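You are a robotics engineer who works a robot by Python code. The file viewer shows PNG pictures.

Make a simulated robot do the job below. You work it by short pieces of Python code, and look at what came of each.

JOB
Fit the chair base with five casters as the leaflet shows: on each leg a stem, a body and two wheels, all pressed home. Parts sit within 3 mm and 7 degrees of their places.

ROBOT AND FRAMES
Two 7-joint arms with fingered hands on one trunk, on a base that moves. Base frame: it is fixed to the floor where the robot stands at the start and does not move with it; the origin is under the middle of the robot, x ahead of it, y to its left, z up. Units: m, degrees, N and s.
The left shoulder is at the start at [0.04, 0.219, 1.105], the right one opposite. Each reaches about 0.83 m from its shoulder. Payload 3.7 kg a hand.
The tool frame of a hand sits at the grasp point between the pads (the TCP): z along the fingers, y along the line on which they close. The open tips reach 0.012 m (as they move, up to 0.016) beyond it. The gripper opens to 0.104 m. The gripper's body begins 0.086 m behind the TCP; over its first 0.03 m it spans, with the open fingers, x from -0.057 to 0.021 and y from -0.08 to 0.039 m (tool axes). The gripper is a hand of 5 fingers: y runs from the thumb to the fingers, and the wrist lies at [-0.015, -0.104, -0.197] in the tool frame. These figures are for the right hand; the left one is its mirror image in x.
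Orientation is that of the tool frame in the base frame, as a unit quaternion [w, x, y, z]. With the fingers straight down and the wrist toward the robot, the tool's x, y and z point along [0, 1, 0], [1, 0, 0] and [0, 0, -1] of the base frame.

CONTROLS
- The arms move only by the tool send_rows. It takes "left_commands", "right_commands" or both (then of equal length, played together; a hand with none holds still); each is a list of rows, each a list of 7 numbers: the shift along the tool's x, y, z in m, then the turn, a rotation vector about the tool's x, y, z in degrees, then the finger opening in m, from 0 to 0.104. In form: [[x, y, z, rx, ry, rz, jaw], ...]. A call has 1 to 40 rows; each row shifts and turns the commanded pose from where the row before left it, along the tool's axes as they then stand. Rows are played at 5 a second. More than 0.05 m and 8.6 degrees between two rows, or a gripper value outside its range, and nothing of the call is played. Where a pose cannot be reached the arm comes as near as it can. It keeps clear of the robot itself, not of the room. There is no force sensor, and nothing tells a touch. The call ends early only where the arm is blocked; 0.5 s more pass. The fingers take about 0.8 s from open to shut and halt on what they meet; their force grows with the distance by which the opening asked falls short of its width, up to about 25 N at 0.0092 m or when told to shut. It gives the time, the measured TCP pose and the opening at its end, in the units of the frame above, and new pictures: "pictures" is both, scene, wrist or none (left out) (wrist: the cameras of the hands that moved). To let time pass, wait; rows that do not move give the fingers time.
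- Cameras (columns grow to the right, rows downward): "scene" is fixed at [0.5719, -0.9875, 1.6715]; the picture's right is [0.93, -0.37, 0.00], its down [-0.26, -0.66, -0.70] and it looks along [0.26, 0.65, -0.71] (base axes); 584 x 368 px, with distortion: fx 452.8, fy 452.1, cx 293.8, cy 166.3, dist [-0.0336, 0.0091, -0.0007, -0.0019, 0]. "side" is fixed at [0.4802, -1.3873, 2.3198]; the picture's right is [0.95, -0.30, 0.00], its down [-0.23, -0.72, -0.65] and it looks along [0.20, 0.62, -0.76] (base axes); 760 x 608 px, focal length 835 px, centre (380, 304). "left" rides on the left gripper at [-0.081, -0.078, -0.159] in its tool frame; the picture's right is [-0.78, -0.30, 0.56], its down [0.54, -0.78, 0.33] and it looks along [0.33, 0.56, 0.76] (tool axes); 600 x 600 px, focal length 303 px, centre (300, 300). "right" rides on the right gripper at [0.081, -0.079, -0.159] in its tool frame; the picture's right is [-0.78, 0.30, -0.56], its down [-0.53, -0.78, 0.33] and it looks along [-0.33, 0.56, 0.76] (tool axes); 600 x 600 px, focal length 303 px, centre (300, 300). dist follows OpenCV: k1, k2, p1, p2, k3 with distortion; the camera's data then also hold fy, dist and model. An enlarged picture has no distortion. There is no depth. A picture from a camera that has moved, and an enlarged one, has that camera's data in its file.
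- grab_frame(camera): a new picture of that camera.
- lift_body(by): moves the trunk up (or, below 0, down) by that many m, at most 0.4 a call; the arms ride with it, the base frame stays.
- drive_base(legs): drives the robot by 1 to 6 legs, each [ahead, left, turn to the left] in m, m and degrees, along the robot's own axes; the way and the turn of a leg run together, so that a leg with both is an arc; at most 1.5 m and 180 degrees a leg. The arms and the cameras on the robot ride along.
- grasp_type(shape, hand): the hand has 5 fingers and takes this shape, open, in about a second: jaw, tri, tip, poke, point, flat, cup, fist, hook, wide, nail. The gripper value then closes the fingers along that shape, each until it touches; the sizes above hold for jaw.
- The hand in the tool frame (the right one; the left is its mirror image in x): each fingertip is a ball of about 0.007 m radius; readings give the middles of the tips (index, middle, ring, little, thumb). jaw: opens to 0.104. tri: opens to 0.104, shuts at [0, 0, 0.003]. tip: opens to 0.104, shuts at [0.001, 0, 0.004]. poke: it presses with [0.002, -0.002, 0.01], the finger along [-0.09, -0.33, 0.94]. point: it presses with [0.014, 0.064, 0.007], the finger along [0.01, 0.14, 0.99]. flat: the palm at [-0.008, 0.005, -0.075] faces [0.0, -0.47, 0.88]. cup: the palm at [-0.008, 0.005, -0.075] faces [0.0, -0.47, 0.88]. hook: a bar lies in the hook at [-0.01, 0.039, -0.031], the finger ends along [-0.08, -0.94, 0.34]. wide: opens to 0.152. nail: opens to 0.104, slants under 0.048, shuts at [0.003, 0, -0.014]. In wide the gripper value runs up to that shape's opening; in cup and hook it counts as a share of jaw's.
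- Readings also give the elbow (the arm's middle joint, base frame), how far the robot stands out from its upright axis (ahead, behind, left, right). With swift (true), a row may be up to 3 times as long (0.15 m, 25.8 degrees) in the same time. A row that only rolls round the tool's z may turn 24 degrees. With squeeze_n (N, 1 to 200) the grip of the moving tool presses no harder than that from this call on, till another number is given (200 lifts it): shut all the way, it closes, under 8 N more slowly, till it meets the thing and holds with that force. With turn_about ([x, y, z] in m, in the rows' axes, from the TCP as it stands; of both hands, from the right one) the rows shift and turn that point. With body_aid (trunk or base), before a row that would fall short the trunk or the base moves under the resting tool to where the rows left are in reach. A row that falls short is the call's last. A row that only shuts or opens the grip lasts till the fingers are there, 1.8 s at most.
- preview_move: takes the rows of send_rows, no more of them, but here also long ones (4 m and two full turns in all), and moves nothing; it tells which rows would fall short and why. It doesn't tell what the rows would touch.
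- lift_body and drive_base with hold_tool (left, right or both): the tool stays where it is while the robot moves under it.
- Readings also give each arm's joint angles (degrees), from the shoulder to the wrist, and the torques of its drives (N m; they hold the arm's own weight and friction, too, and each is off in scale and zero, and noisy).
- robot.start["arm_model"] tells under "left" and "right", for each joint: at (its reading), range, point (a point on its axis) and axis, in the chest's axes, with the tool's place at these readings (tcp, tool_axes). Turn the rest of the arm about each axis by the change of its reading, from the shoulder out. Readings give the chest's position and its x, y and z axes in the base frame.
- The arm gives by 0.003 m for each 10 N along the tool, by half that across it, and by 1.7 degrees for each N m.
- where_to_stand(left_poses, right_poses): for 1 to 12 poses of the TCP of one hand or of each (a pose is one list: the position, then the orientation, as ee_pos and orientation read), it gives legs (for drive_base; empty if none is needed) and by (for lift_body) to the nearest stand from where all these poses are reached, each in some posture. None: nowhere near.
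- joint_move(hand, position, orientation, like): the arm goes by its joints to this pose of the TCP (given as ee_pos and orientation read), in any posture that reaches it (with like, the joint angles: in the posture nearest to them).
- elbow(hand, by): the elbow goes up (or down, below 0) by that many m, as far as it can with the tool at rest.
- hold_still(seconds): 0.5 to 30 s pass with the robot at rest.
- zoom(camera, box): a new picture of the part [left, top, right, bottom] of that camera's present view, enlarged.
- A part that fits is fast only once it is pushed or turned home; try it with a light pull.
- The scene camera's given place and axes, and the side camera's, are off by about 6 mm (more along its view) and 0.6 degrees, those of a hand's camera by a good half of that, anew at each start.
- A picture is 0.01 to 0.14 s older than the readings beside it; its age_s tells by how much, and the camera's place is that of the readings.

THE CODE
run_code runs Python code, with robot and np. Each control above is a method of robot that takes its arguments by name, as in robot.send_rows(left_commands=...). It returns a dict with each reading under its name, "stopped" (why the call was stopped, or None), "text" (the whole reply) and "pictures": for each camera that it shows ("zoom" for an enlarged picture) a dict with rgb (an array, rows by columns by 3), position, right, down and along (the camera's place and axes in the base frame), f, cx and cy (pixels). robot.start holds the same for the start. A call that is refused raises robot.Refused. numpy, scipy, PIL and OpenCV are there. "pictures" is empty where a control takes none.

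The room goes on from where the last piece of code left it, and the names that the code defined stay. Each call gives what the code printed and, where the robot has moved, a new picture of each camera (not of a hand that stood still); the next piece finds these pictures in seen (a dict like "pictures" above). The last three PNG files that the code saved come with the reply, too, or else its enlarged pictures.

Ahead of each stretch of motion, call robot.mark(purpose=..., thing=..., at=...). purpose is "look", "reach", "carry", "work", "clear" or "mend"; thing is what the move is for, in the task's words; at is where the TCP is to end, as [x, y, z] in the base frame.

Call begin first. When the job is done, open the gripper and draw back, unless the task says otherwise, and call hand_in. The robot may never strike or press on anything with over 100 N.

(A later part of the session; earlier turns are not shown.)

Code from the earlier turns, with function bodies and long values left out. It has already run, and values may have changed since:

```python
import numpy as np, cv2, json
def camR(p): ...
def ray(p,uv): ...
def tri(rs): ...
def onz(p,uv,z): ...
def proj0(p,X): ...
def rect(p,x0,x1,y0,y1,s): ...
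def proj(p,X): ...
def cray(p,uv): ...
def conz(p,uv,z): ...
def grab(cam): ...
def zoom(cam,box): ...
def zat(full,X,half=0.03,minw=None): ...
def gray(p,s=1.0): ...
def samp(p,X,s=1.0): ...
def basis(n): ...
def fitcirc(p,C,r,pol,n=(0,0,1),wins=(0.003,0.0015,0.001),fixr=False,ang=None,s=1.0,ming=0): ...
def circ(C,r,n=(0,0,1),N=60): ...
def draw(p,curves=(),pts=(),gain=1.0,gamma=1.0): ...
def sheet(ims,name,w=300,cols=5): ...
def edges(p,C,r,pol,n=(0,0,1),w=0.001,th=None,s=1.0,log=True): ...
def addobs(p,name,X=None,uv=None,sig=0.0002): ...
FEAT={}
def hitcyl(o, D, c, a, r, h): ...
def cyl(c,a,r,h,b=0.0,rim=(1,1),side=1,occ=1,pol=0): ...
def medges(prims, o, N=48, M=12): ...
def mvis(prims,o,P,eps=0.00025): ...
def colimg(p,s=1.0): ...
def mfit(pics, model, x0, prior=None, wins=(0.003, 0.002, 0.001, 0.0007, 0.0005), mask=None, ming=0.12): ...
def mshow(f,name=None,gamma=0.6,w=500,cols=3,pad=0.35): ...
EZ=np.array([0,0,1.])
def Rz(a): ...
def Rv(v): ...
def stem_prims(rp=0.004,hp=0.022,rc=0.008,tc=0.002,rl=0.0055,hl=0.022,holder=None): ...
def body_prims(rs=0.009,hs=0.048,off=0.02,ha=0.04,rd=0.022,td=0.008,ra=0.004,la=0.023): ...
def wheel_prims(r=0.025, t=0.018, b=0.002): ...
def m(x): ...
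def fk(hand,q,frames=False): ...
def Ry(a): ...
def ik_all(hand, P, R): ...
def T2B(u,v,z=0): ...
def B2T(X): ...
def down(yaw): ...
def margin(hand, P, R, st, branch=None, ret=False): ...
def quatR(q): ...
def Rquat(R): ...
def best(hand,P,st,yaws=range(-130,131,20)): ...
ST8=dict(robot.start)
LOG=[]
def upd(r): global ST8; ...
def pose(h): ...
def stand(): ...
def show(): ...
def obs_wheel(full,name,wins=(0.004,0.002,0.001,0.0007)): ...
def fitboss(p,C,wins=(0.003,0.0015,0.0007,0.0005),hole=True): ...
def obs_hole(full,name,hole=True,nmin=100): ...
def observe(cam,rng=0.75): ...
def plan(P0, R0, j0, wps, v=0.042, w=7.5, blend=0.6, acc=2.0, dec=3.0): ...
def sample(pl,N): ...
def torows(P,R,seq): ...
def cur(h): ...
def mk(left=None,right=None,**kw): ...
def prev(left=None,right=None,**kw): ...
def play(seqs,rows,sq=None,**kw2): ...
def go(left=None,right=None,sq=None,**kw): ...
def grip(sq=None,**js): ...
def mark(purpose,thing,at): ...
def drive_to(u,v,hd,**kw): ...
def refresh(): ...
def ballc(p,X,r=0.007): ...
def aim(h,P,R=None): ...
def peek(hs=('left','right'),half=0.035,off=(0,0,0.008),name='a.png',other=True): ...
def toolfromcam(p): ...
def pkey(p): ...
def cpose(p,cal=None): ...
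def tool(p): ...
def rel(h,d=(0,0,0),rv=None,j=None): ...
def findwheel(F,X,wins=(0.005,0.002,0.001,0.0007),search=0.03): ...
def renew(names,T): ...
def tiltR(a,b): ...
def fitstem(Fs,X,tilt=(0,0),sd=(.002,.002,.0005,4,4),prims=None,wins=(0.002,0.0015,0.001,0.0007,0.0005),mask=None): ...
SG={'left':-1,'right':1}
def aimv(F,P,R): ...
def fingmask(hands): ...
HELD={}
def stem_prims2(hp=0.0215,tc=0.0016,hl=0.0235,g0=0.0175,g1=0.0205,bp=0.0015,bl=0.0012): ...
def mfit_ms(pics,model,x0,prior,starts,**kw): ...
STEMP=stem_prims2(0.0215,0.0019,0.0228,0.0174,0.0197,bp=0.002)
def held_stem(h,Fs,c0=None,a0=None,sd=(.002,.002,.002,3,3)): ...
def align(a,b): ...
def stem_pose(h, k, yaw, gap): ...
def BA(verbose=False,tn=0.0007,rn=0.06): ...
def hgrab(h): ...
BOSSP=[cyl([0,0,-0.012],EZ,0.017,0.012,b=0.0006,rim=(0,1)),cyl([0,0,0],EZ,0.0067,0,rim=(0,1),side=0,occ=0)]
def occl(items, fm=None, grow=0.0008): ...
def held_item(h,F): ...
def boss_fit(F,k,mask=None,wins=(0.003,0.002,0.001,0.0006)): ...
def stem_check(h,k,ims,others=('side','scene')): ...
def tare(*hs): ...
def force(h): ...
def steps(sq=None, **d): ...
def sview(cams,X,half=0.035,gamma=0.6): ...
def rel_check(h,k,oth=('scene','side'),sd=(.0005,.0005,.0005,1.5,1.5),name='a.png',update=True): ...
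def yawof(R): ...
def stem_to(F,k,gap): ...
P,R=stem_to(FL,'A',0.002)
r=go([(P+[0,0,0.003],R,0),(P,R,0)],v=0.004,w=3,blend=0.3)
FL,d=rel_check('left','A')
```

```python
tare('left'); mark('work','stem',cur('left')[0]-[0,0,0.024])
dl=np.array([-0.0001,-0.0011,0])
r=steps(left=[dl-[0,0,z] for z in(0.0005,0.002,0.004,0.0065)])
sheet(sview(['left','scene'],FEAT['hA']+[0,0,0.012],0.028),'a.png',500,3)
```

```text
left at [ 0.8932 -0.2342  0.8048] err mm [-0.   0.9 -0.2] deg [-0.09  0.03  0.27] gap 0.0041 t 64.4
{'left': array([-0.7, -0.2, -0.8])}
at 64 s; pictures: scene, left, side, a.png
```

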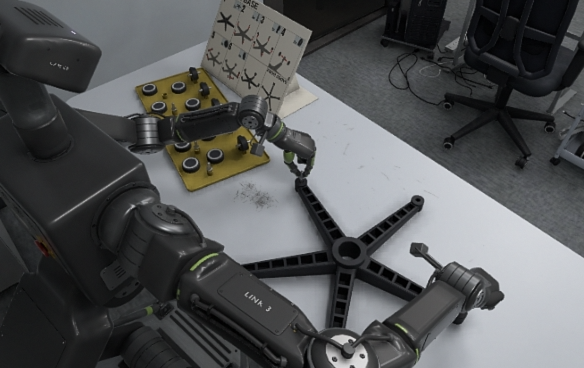

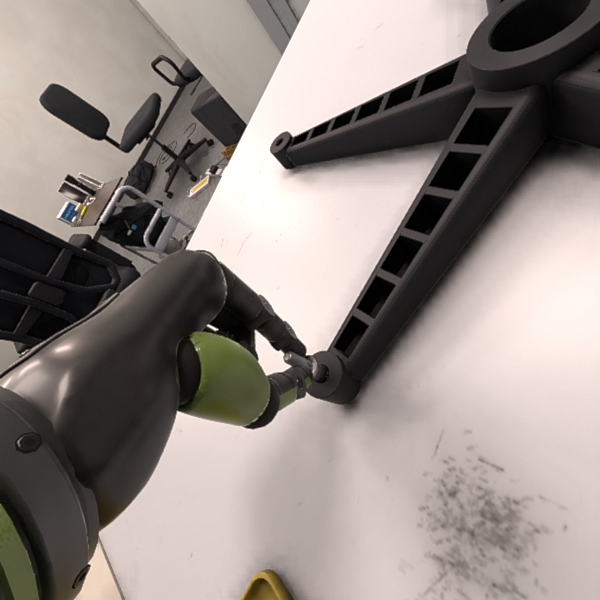

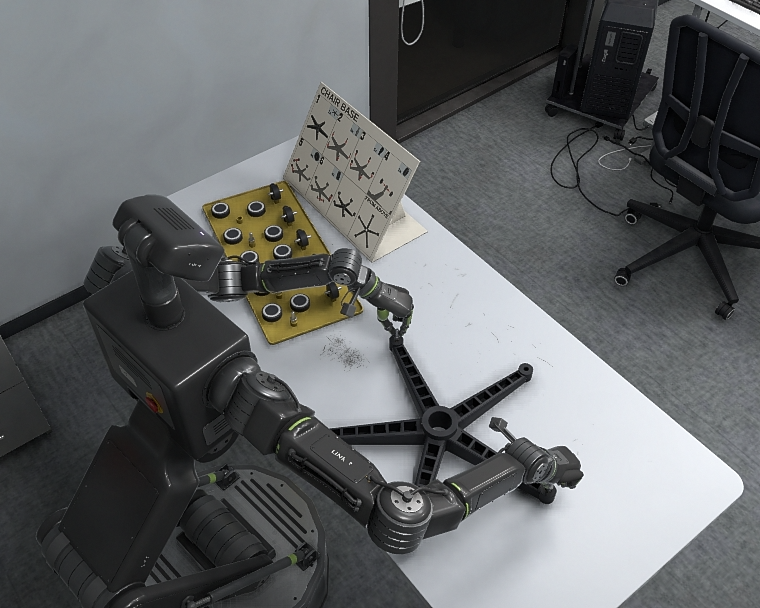

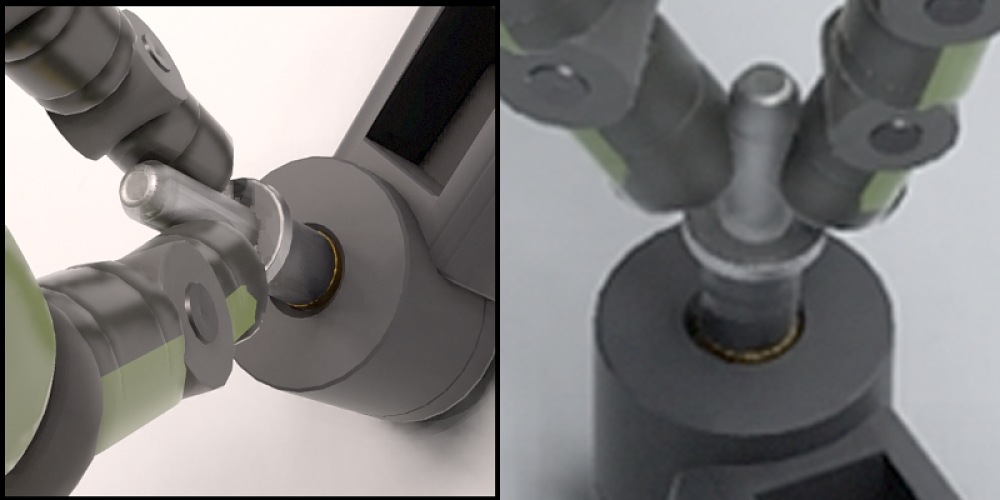

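```python
mark('work','stems',cur('left')[0]-[0,0,0.016])
zs=(0.003,0.007,0.010,0.013)
r=steps(left=[[0,0,-z] for z in zs],right=[[0,0,-z] for z in zs]); print(r['left_fingertips'],r['right_fingertips'])
sheet(sview(['left','scene'],FEAT['hA']+[0,0,0.008],0.028)+sview(['right'],FEAT['hC']+[0,0,0.008],0.028),'a.png',500,3)
```

```text
left at [ 0.893  -0.2333  0.7972] err mm [-0.2  1.8  5.2] deg [-0.15 -0.29  0.02] gap 0.0033 t 65.5
right at [ 1.0642 -0.6991  0.7977] err mm [0.3 1.2 7. ] deg [ 0.3  -0.64 -0.2 ] gap 0.0037 t 65.5
{'left': array([ 1.3, -1.7, -8.3]), 'right': array([  3.3,  -0.5, -14.4])}
[[-0.0017, 0.0073, 0.0038], [0.0091, -0.0024, -0.0582], [0.025, -0.0041, -0.066], [0.0368, -0.0061, -0.0695], [0.0007, -0.0098, 0.0017]] [[0.0003, 0.0094, 0.0044], [-0.008, -0.0025, -0.0594], [-0.0247, -0.0041, -0.0649], [-0.0369, -0.0061, -0.0698], [0.0001, -0.0078, 0.002]]
at 65 s; pictures: scene, right, left, side, a.png
```

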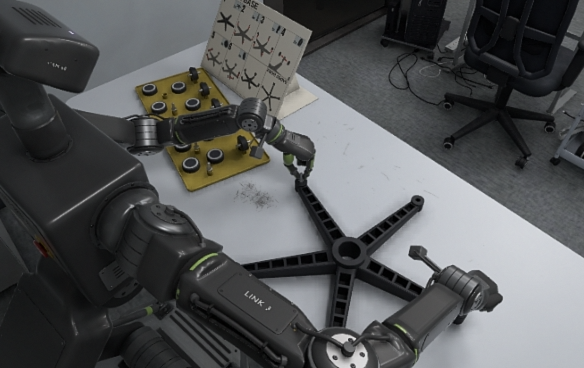

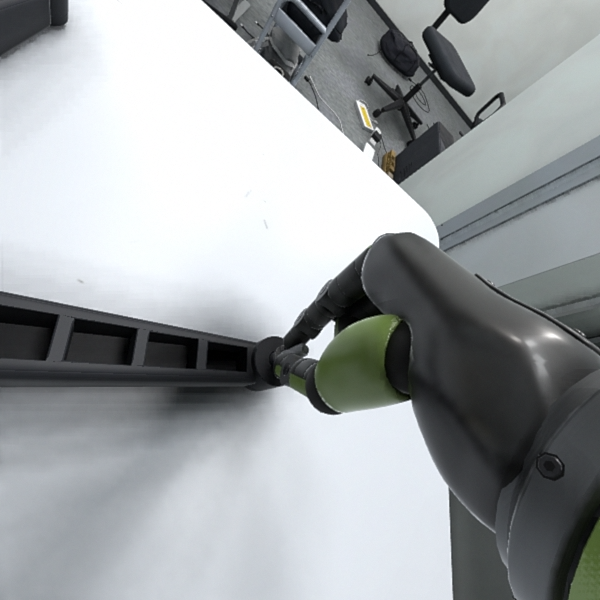

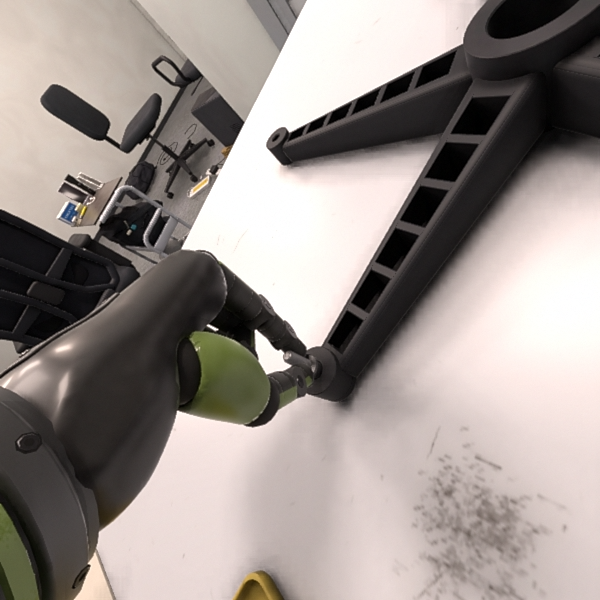

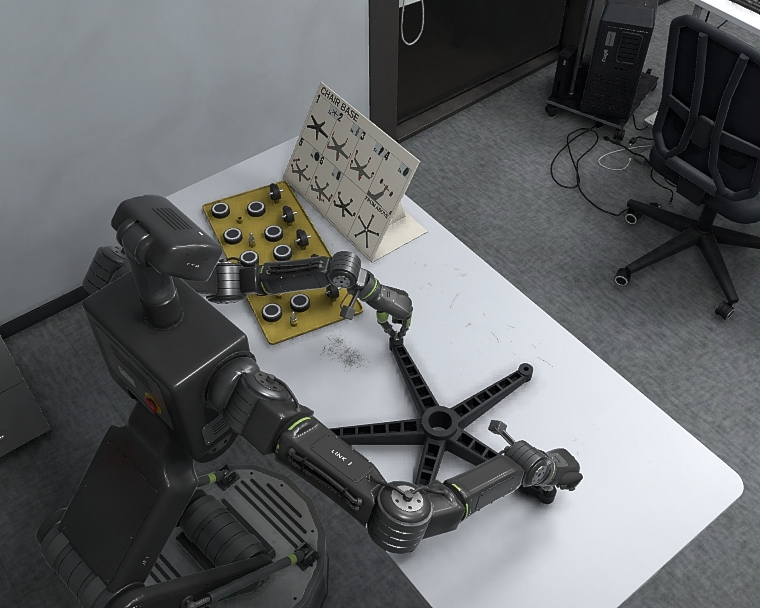

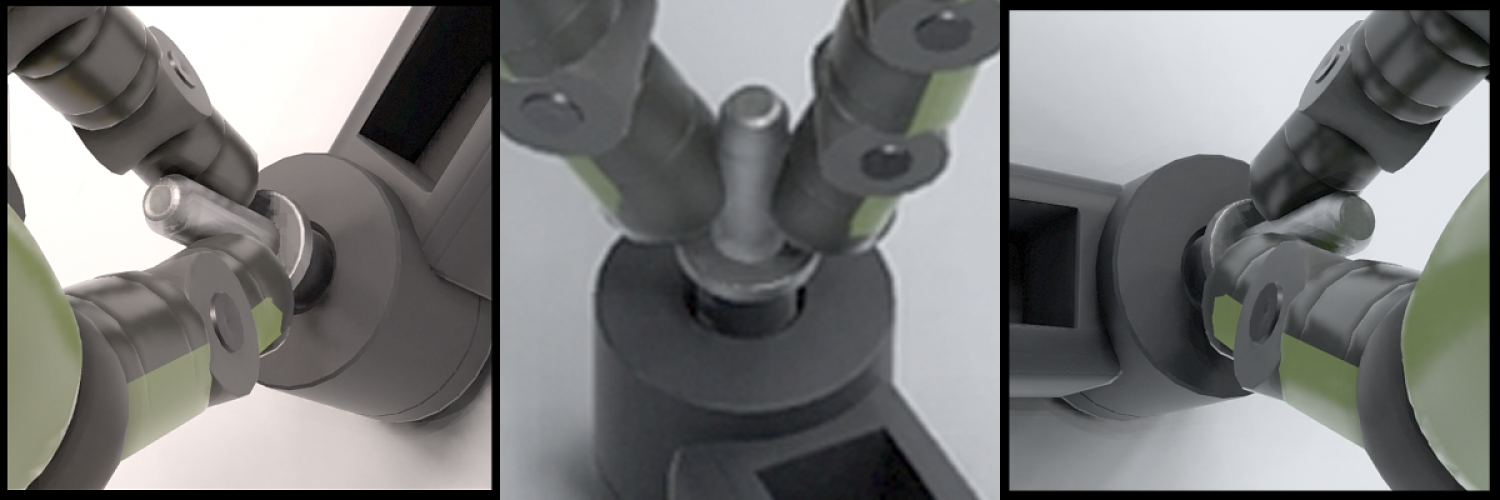

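```python
zs=(0.002,0.0045,0.007)
r=steps(sq=13,left=[[0,0,-z] for z in zs],right=[[0,0,-z] for z in zs]); print(r['left_fingertips'],r['right_fingertips'])
sheet(sview(['left','scene'],FEAT['hA']+[0,0,0.008],0.028)+sview(['right'],FEAT['hC']+[0,0,0.008],0.028),'a.png',500,3)
```

```text
left at [ 0.8928 -0.2345  0.7932] err mm [-0.4  0.6  8.2] deg [-0.12 -0.54  0.12] gap 0.0043 t 66.3
right at [ 1.0628 -0.6979  0.7921] err mm [-1.1  2.4  8.4] deg [ 0.43 -1.03 -0.19] gap 0.0043 t 66.3
{'left': array([  1.3,  -2. , -13. ]), 'right': array([  3.8,  -3.1, -19.8])}
[[-0.0017, 0.0073, 0.0038], [0.0091, -0.0024, -0.0582], [0.025, -0.0041, -0.066], [0.0368, -0.0061, -0.0695], [0.0007, -0.0098, 0.0017]] [[0.0014, 0.0072, 0.003], [-0.008, -0.0025, -0.0594], [-0.0247, -0.0041, -0.0649], [-0.0369, -0.0061, -0.0698], [0.0003, -0.0064, 0.0022]]
at 66 s; pictures: scene, right, side, a.png
```

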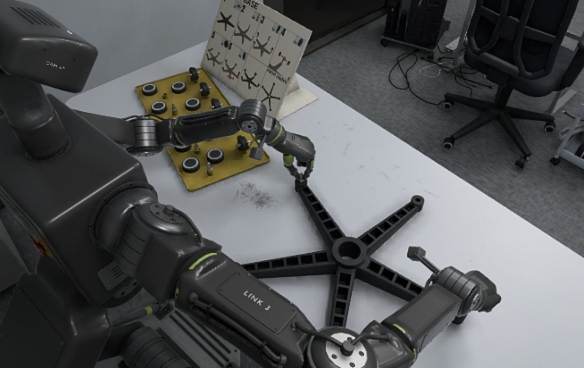

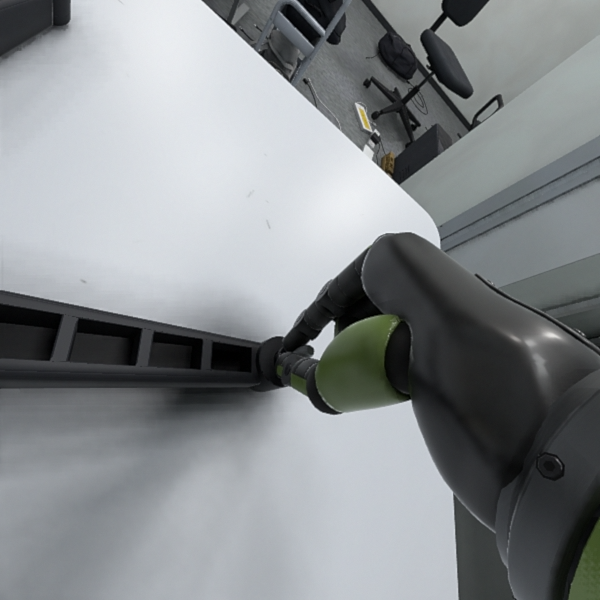

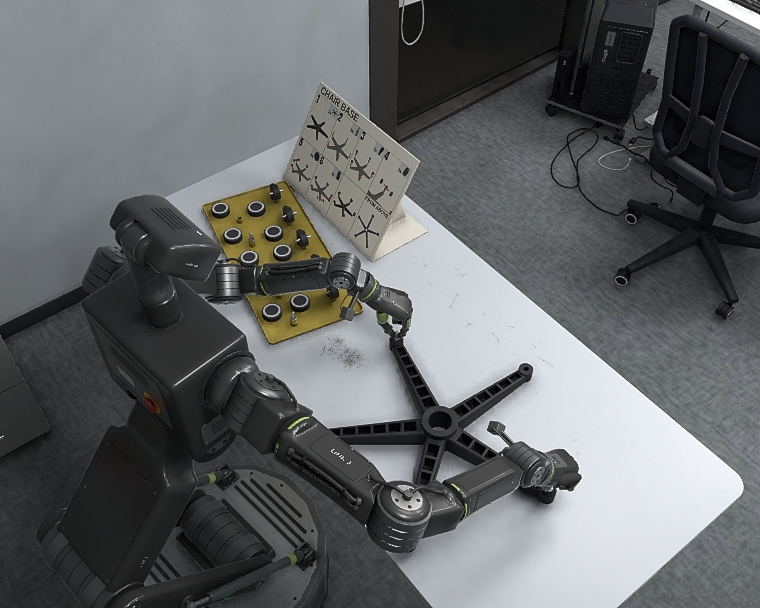

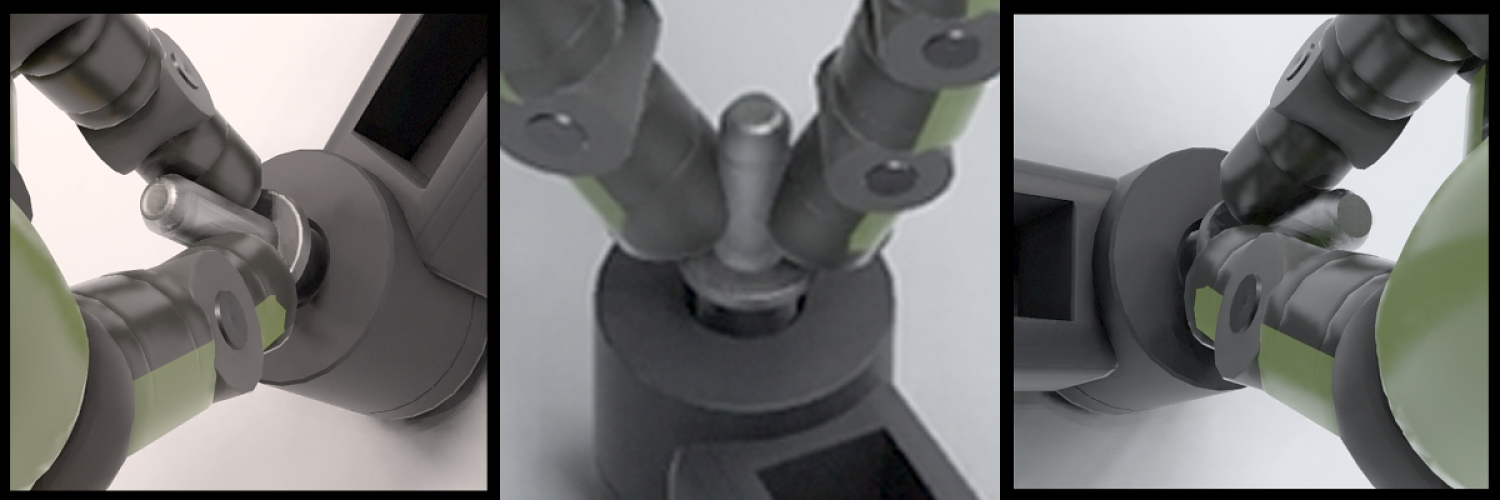

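```python
zs=(0.002,0.004,0.006)
r=steps(left=[[0,0,-z] for z in zs]); print(r['left_fingertips'],r['right_fingertips'],r['right_ee_pos'])
sheet(sview(['left','scene'],FEAT['hA']+[0,0,0.008],0.028)+sview(['right'],FEAT['hC']+[0,0,0.008],0.028),'a.png',500,3)
```

```text
left at [ 0.8935 -0.2332  0.7908] err mm [ 0.3  1.9 11.8] deg [-0.38 -0.56  0.11] gap 0.0047 t 67.4
{'left': array([  6. ,  -1.8, -17.7])}
[[-0.0067, 0.0042, 0.0047], [0.0091, -0.0024, -0.0582], [0.025, -0.0041, -0.066], [0.0368, -0.0061, -0.0695], [0.0016, -0.0082, 0.002]] [[0.0014, 0.0072, 0.003], [-0.008, -0.0025, -0.0594], [-0.0247, -0.0041, -0.0649], [-0.0369, -0.0061, -0.0698], [0.0013, -0.0066, 0.0022]] [1.0631, -0.698, 0.7919]
at 67 s; pictures: scene, side, a.png
```

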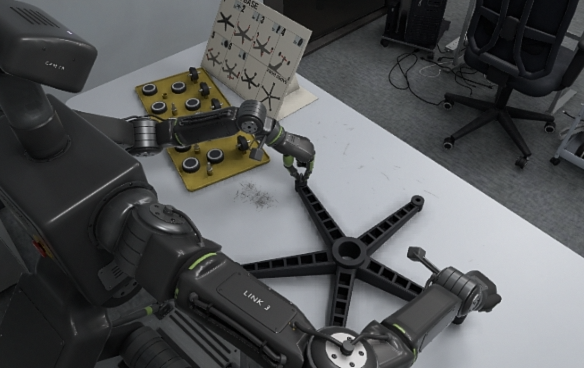

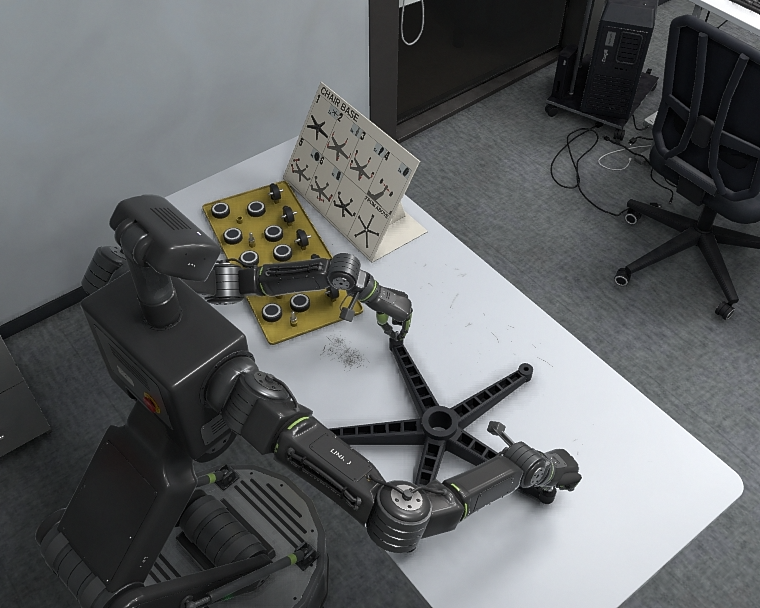

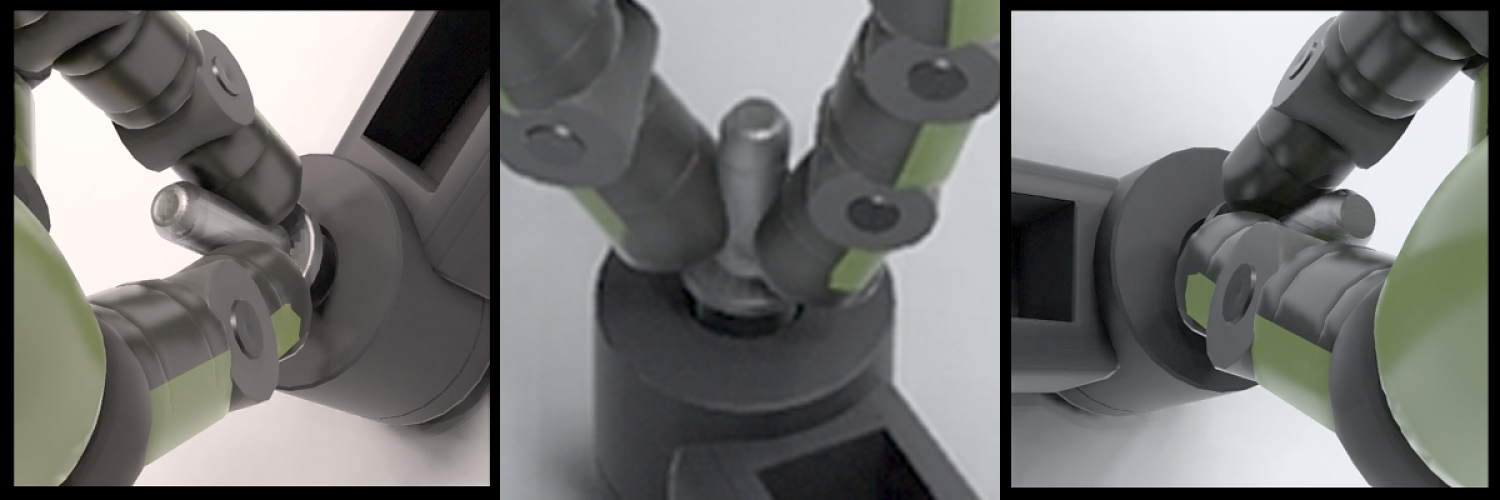

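```python
for r_ in LOG[-8:]:
    print(r_['time_s'],r_['left_ee_pos'],r_['left_joint torques'],r_['right_ee_pos'],r_['right_joint torques'],r_['chest position'],r_['chest axes'][2])
for h in('left','right'):
    P,Rt,pts,axs=fk(h,ST8[h+'_joint angles'],True); print(h,np.cross(axs,P-pts)[:,2])
    s=ST8['chest position']; Rc=np.array(ST8['chest axes']).T; print('fk tcp',Rc@P+s,pose(h)[0])
```

```text
59.1 [0.8949, -0.2321, 0.8232] [13.78, -3.45, 4.68, 4.6, 0.09, 0.76, -0.06] [1.0644, -0.7013, 0.8227] [8.61, 6.98, 8.89, -0.25, 0.02, -0.83, -0.12] [0.3913, -0.3722, 1.1042] [0.0026, -0.0018, 1.0]
60.8 [0.8951, -0.2334, 0.8084] [9.92, -0.95, 2.06, 1.51, -0.14, -0.65, -0.15] [1.0642, -0.7009, 0.8052] [7.73, 5.64, 7.41, -0.34, 0.03, -0.61, -0.24] [0.3905, -0.3733, 1.1047] [0.0015, -0.0022, 1.0]
61.9 [0.8919, -0.2316, 0.8147] [14.41, -4.55, 4.51, 4.28, 0.21, 0.61, -0.12] [1.0638, -0.6973, 0.804] [7.78, 6.28, 7.12, -0.41, -0.02, -0.52, -0.25] [0.3921, -0.3721, 1.1047] [0.0022, -0.0016, 1.0]
63.2 [0.8929, -0.2326, 0.8126] [13.65, -3.47, 4.39, 4.52, 0.11, 0.87, -0.09] [1.0636, -0.6977, 0.8039] [7.45, 6.05, 7.06, -0.31, -0.08, -0.55, -0.22] [0.392, -0.372, 1.1047] [0.0021, -0.0015, 1.0]
64.4 [0.8932, -0.2342, 0.8048] [12.89, -3.49, 4.02, 4.61, 0.08, 0.64, 0.04] [1.0635, -0.6978, 0.8039] [7.71, 5.99, 6.84, -0.39, -0.07, -0.54, -0.2] [0.3919, -0.3721, 1.1047] [0.002, -0.0016, 1.0]
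65.5 [0.893, -0.2333, 0.7972] [9.6, -3.23, 2.36, 2.4, 0.03, 0.09, -0.1] [1.0642, -0.6991, 0.7977] [3.8, 4.18, 2.94, -0.49, 0.0, -0.12, -0.34] [0.3884, -0.3735, 1.1057] [0.0, -0.0011, 1.0]
66.3 [0.8928, -0.2345, 0.7932] [7.53, -2.1, 0.98, 0.73, 0.17, -0.44, -0.13] [1.0628, -0.6979, 0.7921] [1.05, 4.66, 0.32, -1.08, -0.39, 0.39, -0.45] [0.3873, -0.3722, 1.105] [-0.0016, -0.0006, 1.0]
67.4 [0.8935, -0.2332, 0.7908] [6.24, -0.4, 0.47, -0.2, -0.34, -0.05, -0.19] [1.0631, -0.698, 0.7919] [1.19, 5.39, 0.36, -0.62, -0.28, 0.61, -0.4] [0.3869, -0.3722, 1.1049] [-0.0019, -0.0006, 1.0]
left [ 0.4709 -0.231   0.2597  0.3168  0.0059  0.1226  0.0097]
fk tcp [ 0.8909 -0.2362  0.7933] [ 0.8935 -0.2332  0.7908]
right [ 0.4056  0.2511  0.3944 -0.0204  0.0002 -0.1085  0.0085]
fk tcp [ 1.0627 -0.6992  0.795 ] [ 1.0631 -0.698   0.7919]
at 67 s; pictures: none, as the robot has not moved
```

```python
mark('work','stems',FEAT['hA']+[0,0,0.045])
seqs={}
for h,k,dz in(('left','A',0.011),('right','C',0.009)):
    P,R=cur(h); R2=down(yawof(R)); top=np.r_[P[:2],FEAT['h'+k][2]+0.045]
    seqs[h]=[(P+[0,0,dz*0.6],R,0.008),(P+[0,0,dz],R,0.018),(P+[0,0,dz+0.003],R,0.024)]+sample(plan(P+[0,0,dz+0.003],R,0.024,[(top,R2,0.022)],v=0.012),4)
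r=play(seqs,{h:torows(*cur(h),seqs[h]) for h in seqs}); print(r['left_fingertips'],r['right_fingertips'])
sheet(sview(['left','scene'],FEAT['hA']+[0,0,0.018],0.03)+sview(['right'],FEAT['hC']+[0,0,0.018],0.03),'a.png',500,3)
```

```text
left at [ 0.8944 -0.2328  0.8213] err mm [1.2 2.3 0. ] deg [-0.04 -0.16  0.08] gap 0.0235 t 69.3
right at [ 1.064  -0.6988  0.8193] err mm [ 0.1  1.5 -2. ] deg [ 0.04 -0.32 -0.14] gap 0.0234 t 69.3
[[0.0001, 0.0184, 0.0043], [0.0078, -0.0038, -0.047], [0.0254, -0.0072, -0.0561], [0.036, -0.0082, -0.0621], [-0.0014, -0.0196, 0.0011]] [[0.0, 0.0183, 0.0043], [-0.0096, -0.0043, -0.0474], [-0.0257, -0.0069, -0.0562], [-0.0362, -0.0091, -0.0627], [0.0005, -0.0192, 0.0024]]
at 69 s; pictures: scene, right, left, side, a.png
```

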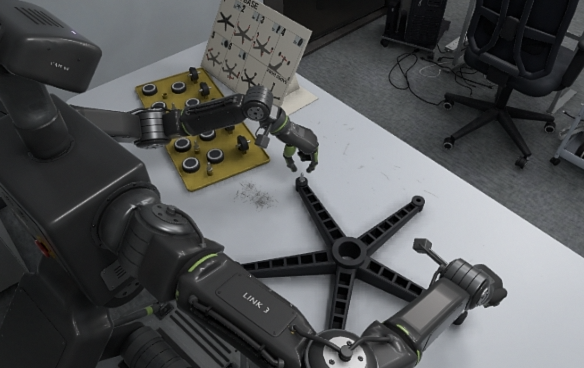

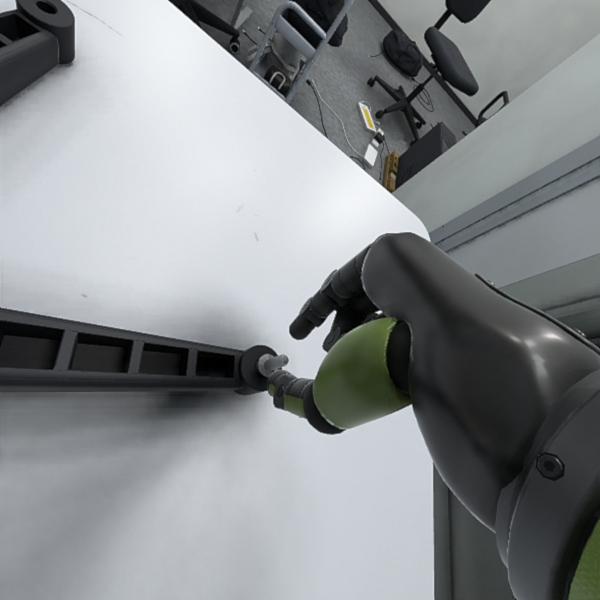

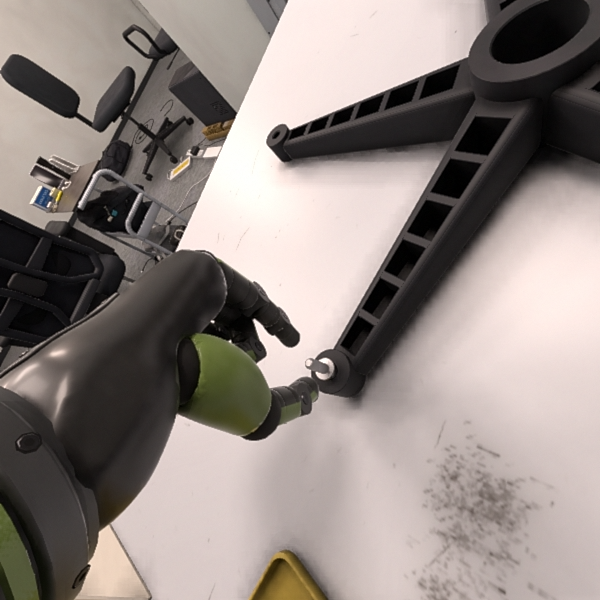

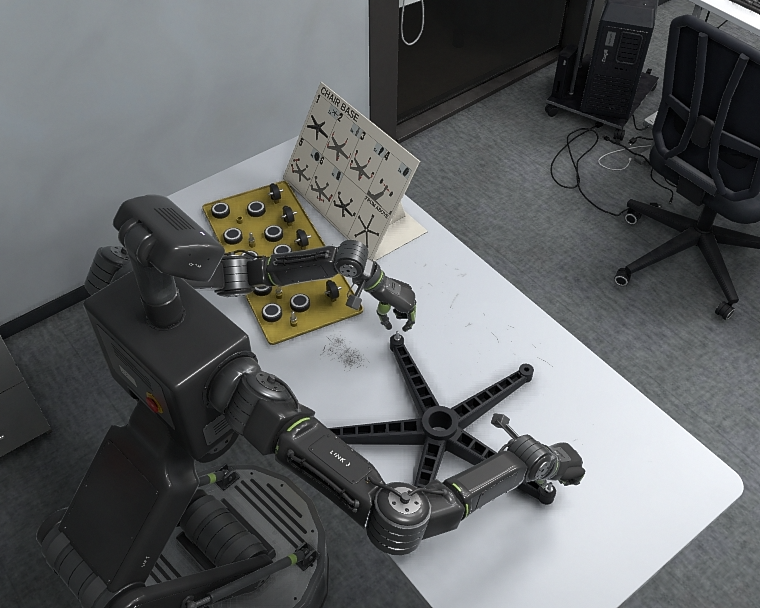

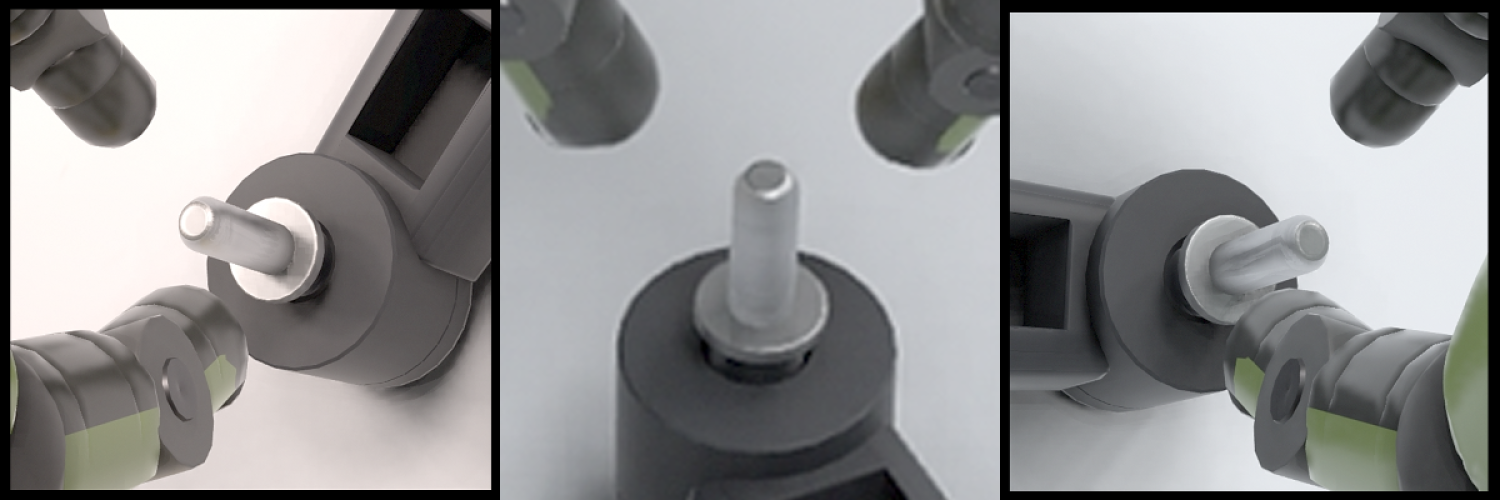

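```python
PARTS={k:0 for k in 'ABCDE'}  # 0 bare, 1 stem, 2 body
PARTS['A']=PARTS['C']=1; HFREE=['hB','hD','hE']
def leg_items(k):
    X=FEAT['h'+k]; it=[]
    if PARTS[k]>=1: it.append((STEMP[:2],np.eye(3),X+[0,0,0.004]))
    return it
def star_update(cams=('side','scene'),wins=(0.006,0.003,0.002,0.001,0.0006),thr=0.0005,ims=None):
    M=[]
    for c in cams:
        F=grab(c)
        for k in 'ABCDE':
            f=boss_fit(F,k,occl(leg_items(k),grow=0.002),wins)
            if f is None: continue
            ok=f['n']>=0.62*f['N'] and f['n']>=35
            if ok: M.append((c,k,f))
            if ims is not None: ims+=mshow(f,w=200)
            print(c,k,((f['x']-FEAT['h'+k][:2])*1000).round(1),f['n'],f['N'],'' if ok else 'x',end=' | ')
    print()
    if len({m[1] for m in M})<2: print('too few'); return
    a=np.array([complex(*FEAT['h'+k][:2]) for c,k,f in M]); b=np.array([complex(*f['x']) for c,k,f in M])
    s=np.vdot(a-a.mean(),b-b.mean()); s/=abs(s); T=lambda X:(lambda z:np.array([z.real,z.imag,X[2]]))((complex(*X[:2])-a.mean())*s+b.mean())
    d=np.array([T(FEAT['h'+k])-FEAT['h'+k] for k in 'ABCDE']); print('star moved',(np.linalg.norm(d,axis=1)*1000).round(1),'turn',np.degrees(np.angle(s)).round(2))
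    if np.linalg.norm(d,axis=1).max()>thr:
        renew(['h'+k for k in 'ABCDE'],T)
        for c,k,f in M: addobs(f['pics'][0],'h'+k,np.r_[f['x'],FEAT['h'+k][2]],sig=0.0002)
        return True
ims=[]; star_update(ims=ims); sheet(ims,'a.png',200,5)
```

```text
side A [ 1.4 -0.5] 31 67 x | side B [ 0.9 -1.2] 83 120  | side C [-0.8 -1.2] 50 67  | side D [-0.8 -1.5] 37 120 x | side E [3.6 4. ] 19 120 x | scene A [ 1.2 -0.4] 37 66 x | scene B [ 1.  -1.1] 93 120  | scene C [-0.8 -1.1] 45 67  | scene E [ 4.2 -0.3] 21 120 x | 
star moved [1.8 1.6 1.2 1.1 1.6] turn -0.32
at 69 s; pictures: a.png
```

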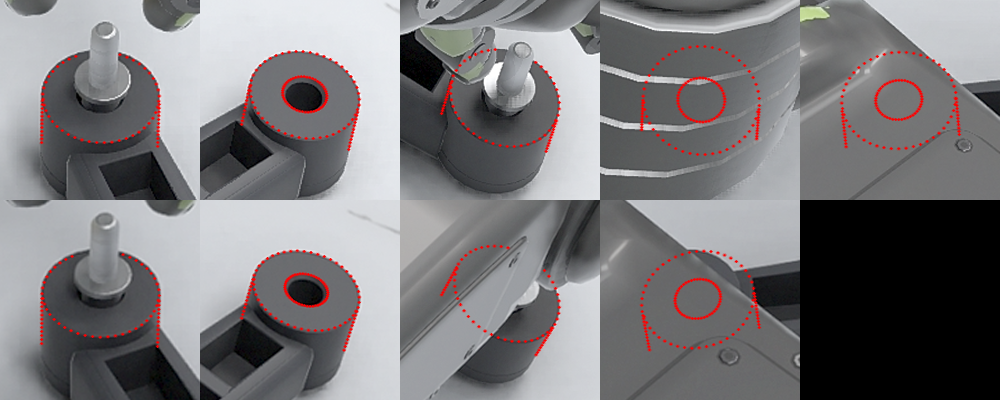

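```python
def shifted(prims,d): return [{**q,'c':q['c']+np.array(d,float)} for q in prims]
STEMTOP=[STEMP[0],STEMP[1],STEMP[4]]
def seat_fit(F,k,gap0=0.004,mask=None,wins=(0.002,0.0012,0.0008,0.0005)):
    X=FEAT['h'+k]; p=zat(F,X+[0,0,0.012],0.032)
    return mfit_ms([p],lambda x:(BOSSP[:1]+shifted(STEMTOP,[0,0,0.0019+x[2]]),np.eye(3),np.r_[x[:2],X[2]]),np.r_[X[:2],gap0],[.002,.002,.003],[[0,0,d] for d in(-0.002,0,0.002)],mask=mask,wins=wins,ming=0.06)
def seat_check(h,k,ims,gap0=0.004,add=True):
    F=hgrab(h); P,R=tool(F); f=seat_fit(F,k,gap0,fingmask([(P,R,ST8[h+'_fingertips'],[0,4])])); ims+=mshow(f,w=400,pad=0.3)
    X=np.r_[f['x'][:2],FEAT['h'+k][2]]; print(h,k,'off',((X-FEAT['h'+k])*1000).round(1),'gap mm',round(f['x'][2]*1000,2),f['n'],f['N'])
    if add:
        addobs(f['pics'][0],'h'+k,X,sig=0.00015)
        for n in HFREE:
            if np.linalg.norm(FEAT[n]-F['position'])<0.6: obs_hole(F,n)
    return F,f['x'][2]
ims=[]; FL,gl=seat_check('left','A',ims); FR,gr=seat_check('right','C',ims); BA()
W={}
for h,F,k,g in(('left',FL,'A',gl),('right',FR,'C',gr)):
    Pm,Rm=tool(F); R=down(yawof(Rm)); top=FEAT['h'+k]+[0,0,0.0234+g]
    P,Rc=aimv(F,top-R@np.array([0.0004*SG[h],0,0.0115]),R); print(h,'move',((P-cur(h)[0])*1000).round(1)); W[h]=(P,Rc)
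sheet(ims,'b.png',400,2)
seqs={h:[(W[h][0]+[0,0,0.004],W[h][1],j) for j in(0.012,0,0)]+[(W[h][0],W[h][1],0)] for h in W}
r=play(seqs,{h:torows(*cur(h),seqs[h]) for h in seqs},sq=20); print(r['left_fingertips'],r['right_fingertips'])
sheet(sview(['left','scene'],FEAT['hA']+[0,0,0.022],0.03)+sview(['right','side'],FEAT['hC']+[0,0,0.022],0.03),'a.png',400,4)
```

```text
left A off [ 1.  -0.3  0. ] gap mm 6.22 204 274
right C off [ 0.8 -0.5  0. ] gap mm 7.21 185 245
left move [ 0.4 -0.3 -4.2]
right move [ 1.3 -2.  -1.3]
left at [ 0.8938 -0.2333  0.8167] err mm [ 0.2  2.1 -0.4] deg [0.06 0.29 0.08] gap 0.0002 t 75.5
right at [ 1.0643 -0.7004  0.8189] err mm [-0.9  1.9 -1.1] deg [ 0.15  0.19 -0.14] gap 0.0002 t 75.5
[[-0.0022, 0.002, 0.0031], [0.0081, -0.0034, -0.0576], [0.025, -0.0049, -0.0652], [0.0371, -0.0047, -0.0701], [0.0027, -0.0047, 0.0025]] [[0.0021, 0.0018, 0.0043], [-0.0083, -0.0023, -0.0592], [-0.0254, -0.0037, -0.066], [-0.0369, -0.0061, -0.071], [-0.0019, -0.005, 0.0017]]
at 76 s; pictures: scene, right, left, side, b.png, a.png
```

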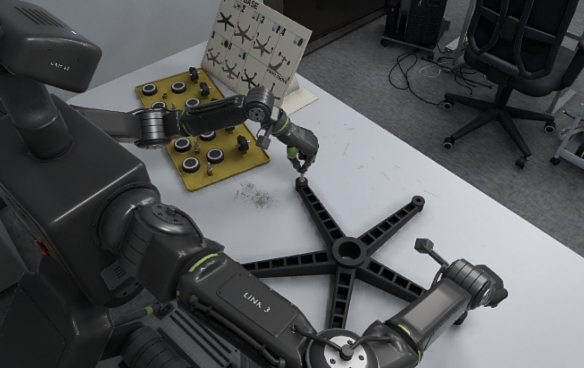

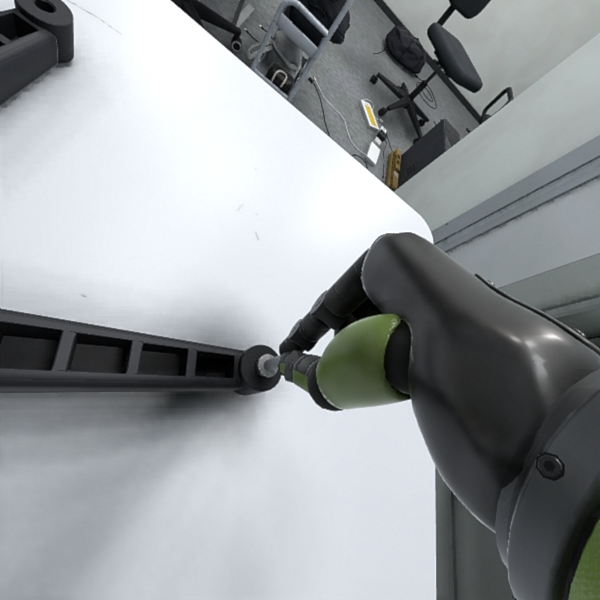

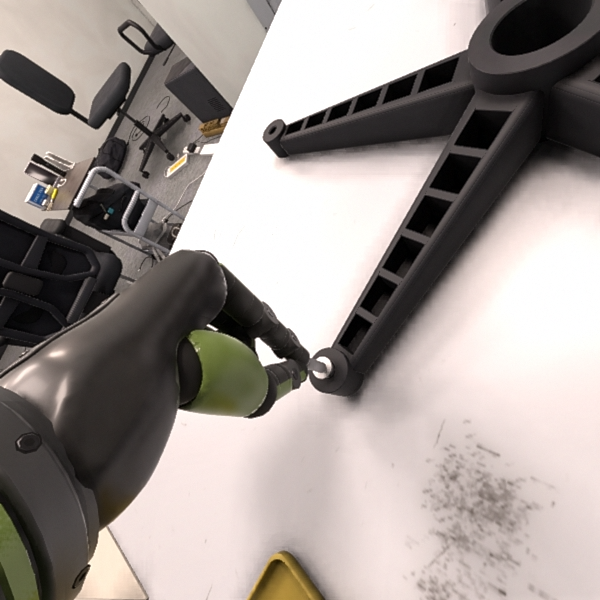

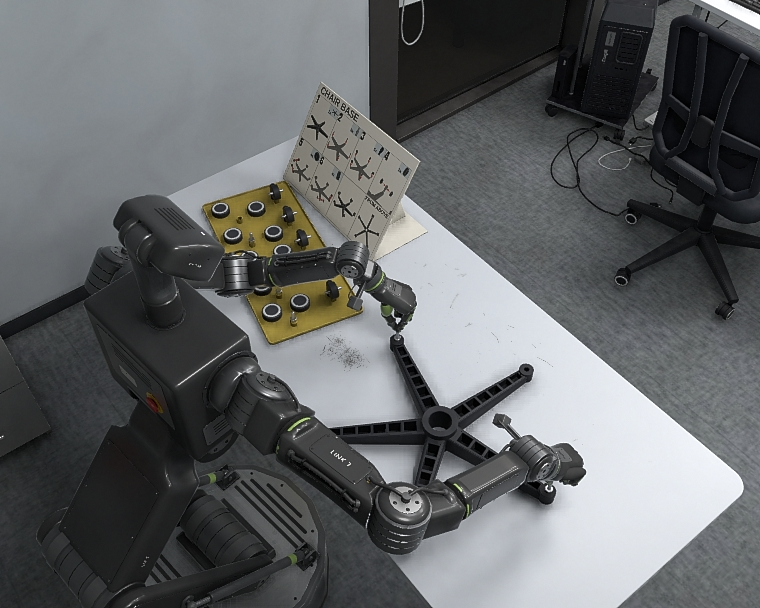

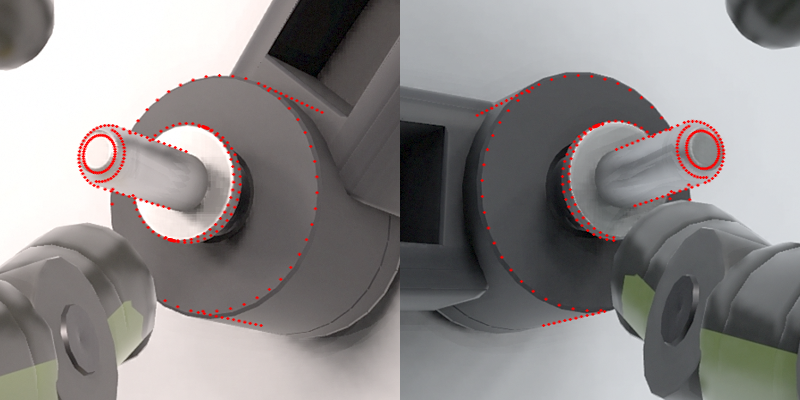

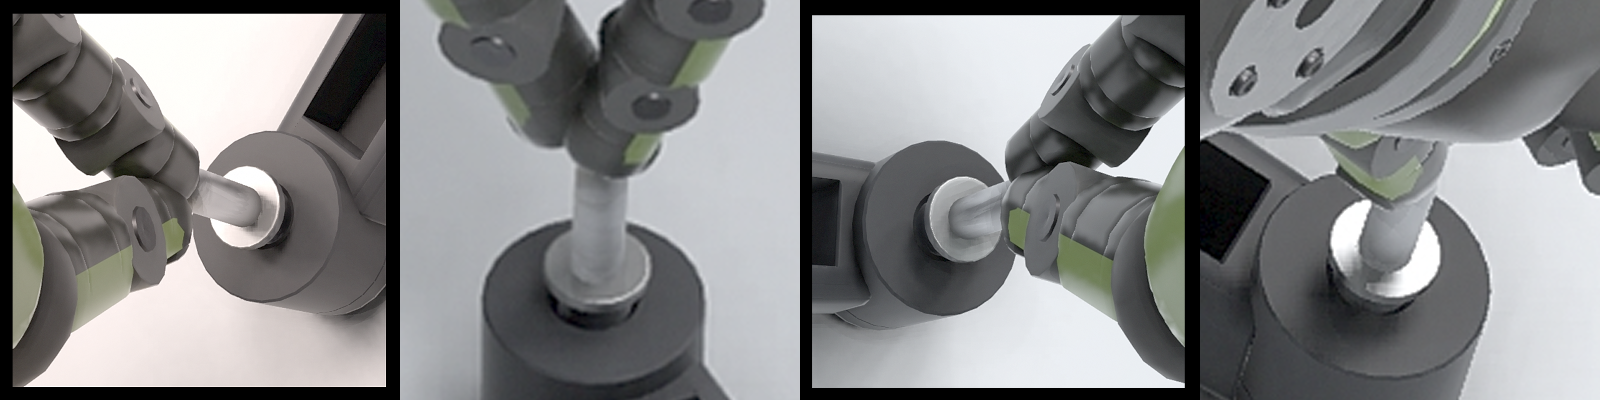

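```python
tare('left','right'); mark('work','stem',FEAT['hA']+[0,0,0.034])
r=steps(left=[[0,0,-z] for z in(0.003,0.007,0.011,0.014,0.017)]); print(r['left_fingertips'])
ims=[]; FL,gl=seat_check('left','A',ims,0.003,add=False)
sheet(ims+sview(['left','scene'],FEAT['hA']+[0,0,0.018],0.03),'a.png',400,4)
```

```text
left at [ 0.8955 -0.2345  0.8103] err mm [ 1.9  0.9 10.2] deg [-0.06 -0.6   0.08] gap 0.0002 t 77.0
{'left': array([  0.4,   0.2, -16.9])}
[[-0.0027, -0.0006, 0.0027], [0.0071, -0.0022, -0.0588], [0.025, -0.0049, -0.0652], [0.0376, -0.006, -0.0703], [0.0045, -0.0077, 0.0031]]
left A off [-0.7 -0.6  0. ] gap mm 5.04 111 167
at 77 s; pictures: scene, left, side, a.png
```

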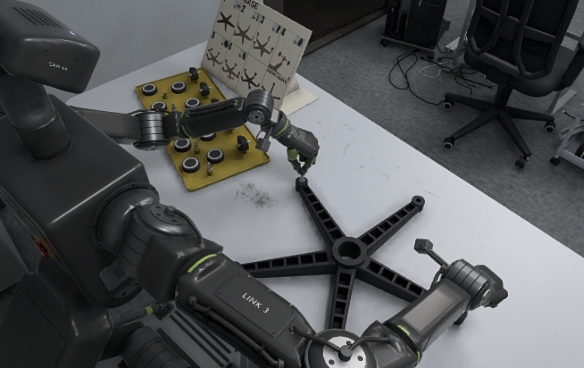

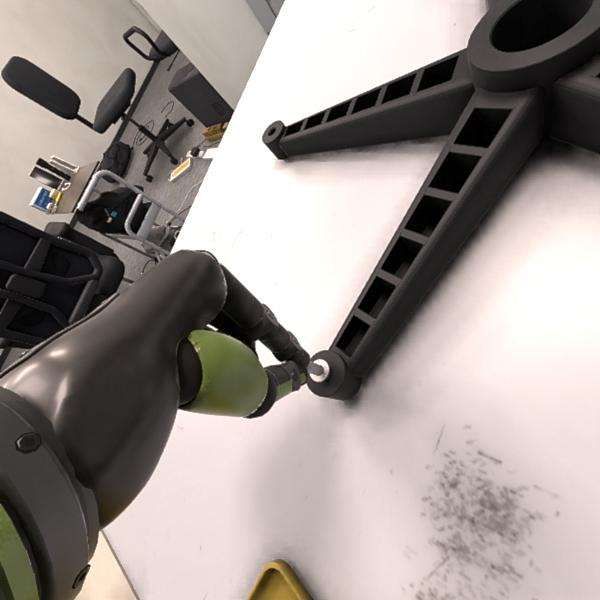

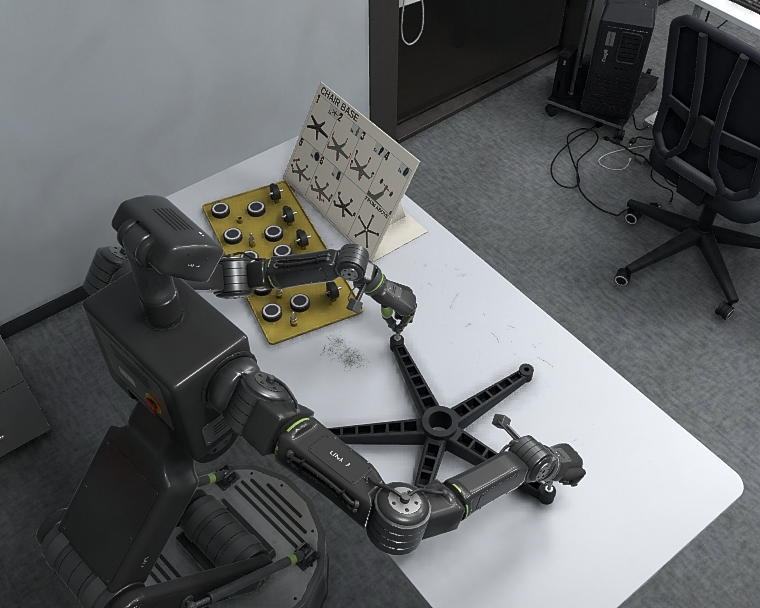

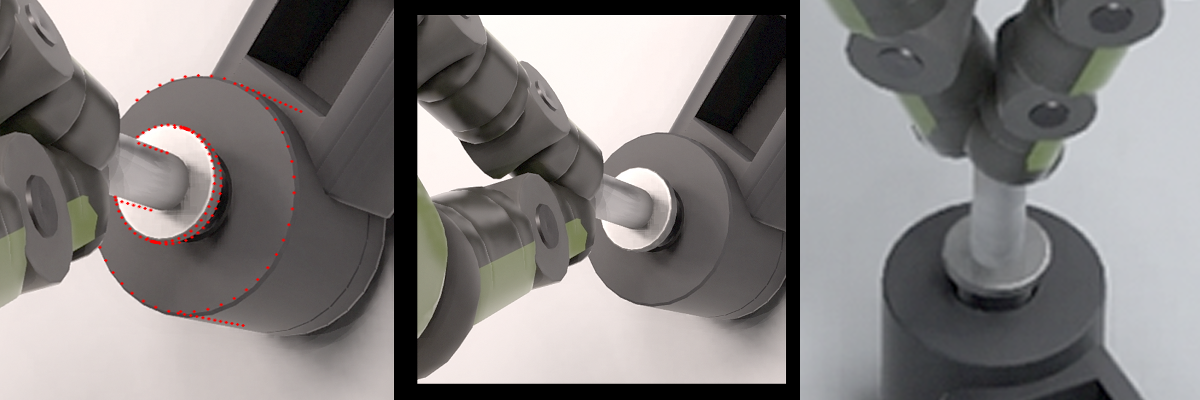

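```python
r=steps(left=[[0,0,-z] for z in(0.003,0.006,0.009)]); print(r['left_fingertips'])
ims=[]; FL,gl=seat_check('left','A',ims,0.002,add=False)
sheet(ims+sview(['left','scene'],FEAT['hA']+[0,0,0.018],0.03),'a.png',400,4)
```

```text
left at [ 0.8965 -0.2353  0.8058] err mm [ 2.9  0.1 14.7] deg [-0.13 -0.92  0.08] gap 0.0002 t 78.0
{'left': array([  0.1,  -1.6, -22.8])}
[[-0.0018, -0.0014, 0.0028], [0.0083, -0.0038, -0.0509], [0.0253, -0.0073, -0.0599], [0.0357, -0.0064, -0.0663], [0.0032, -0.0097, 0.0037]]
left A off [-0.6 -0.6  0. ] gap mm 0.01 100 158
at 78 s; pictures: scene, left, side, a.png
```

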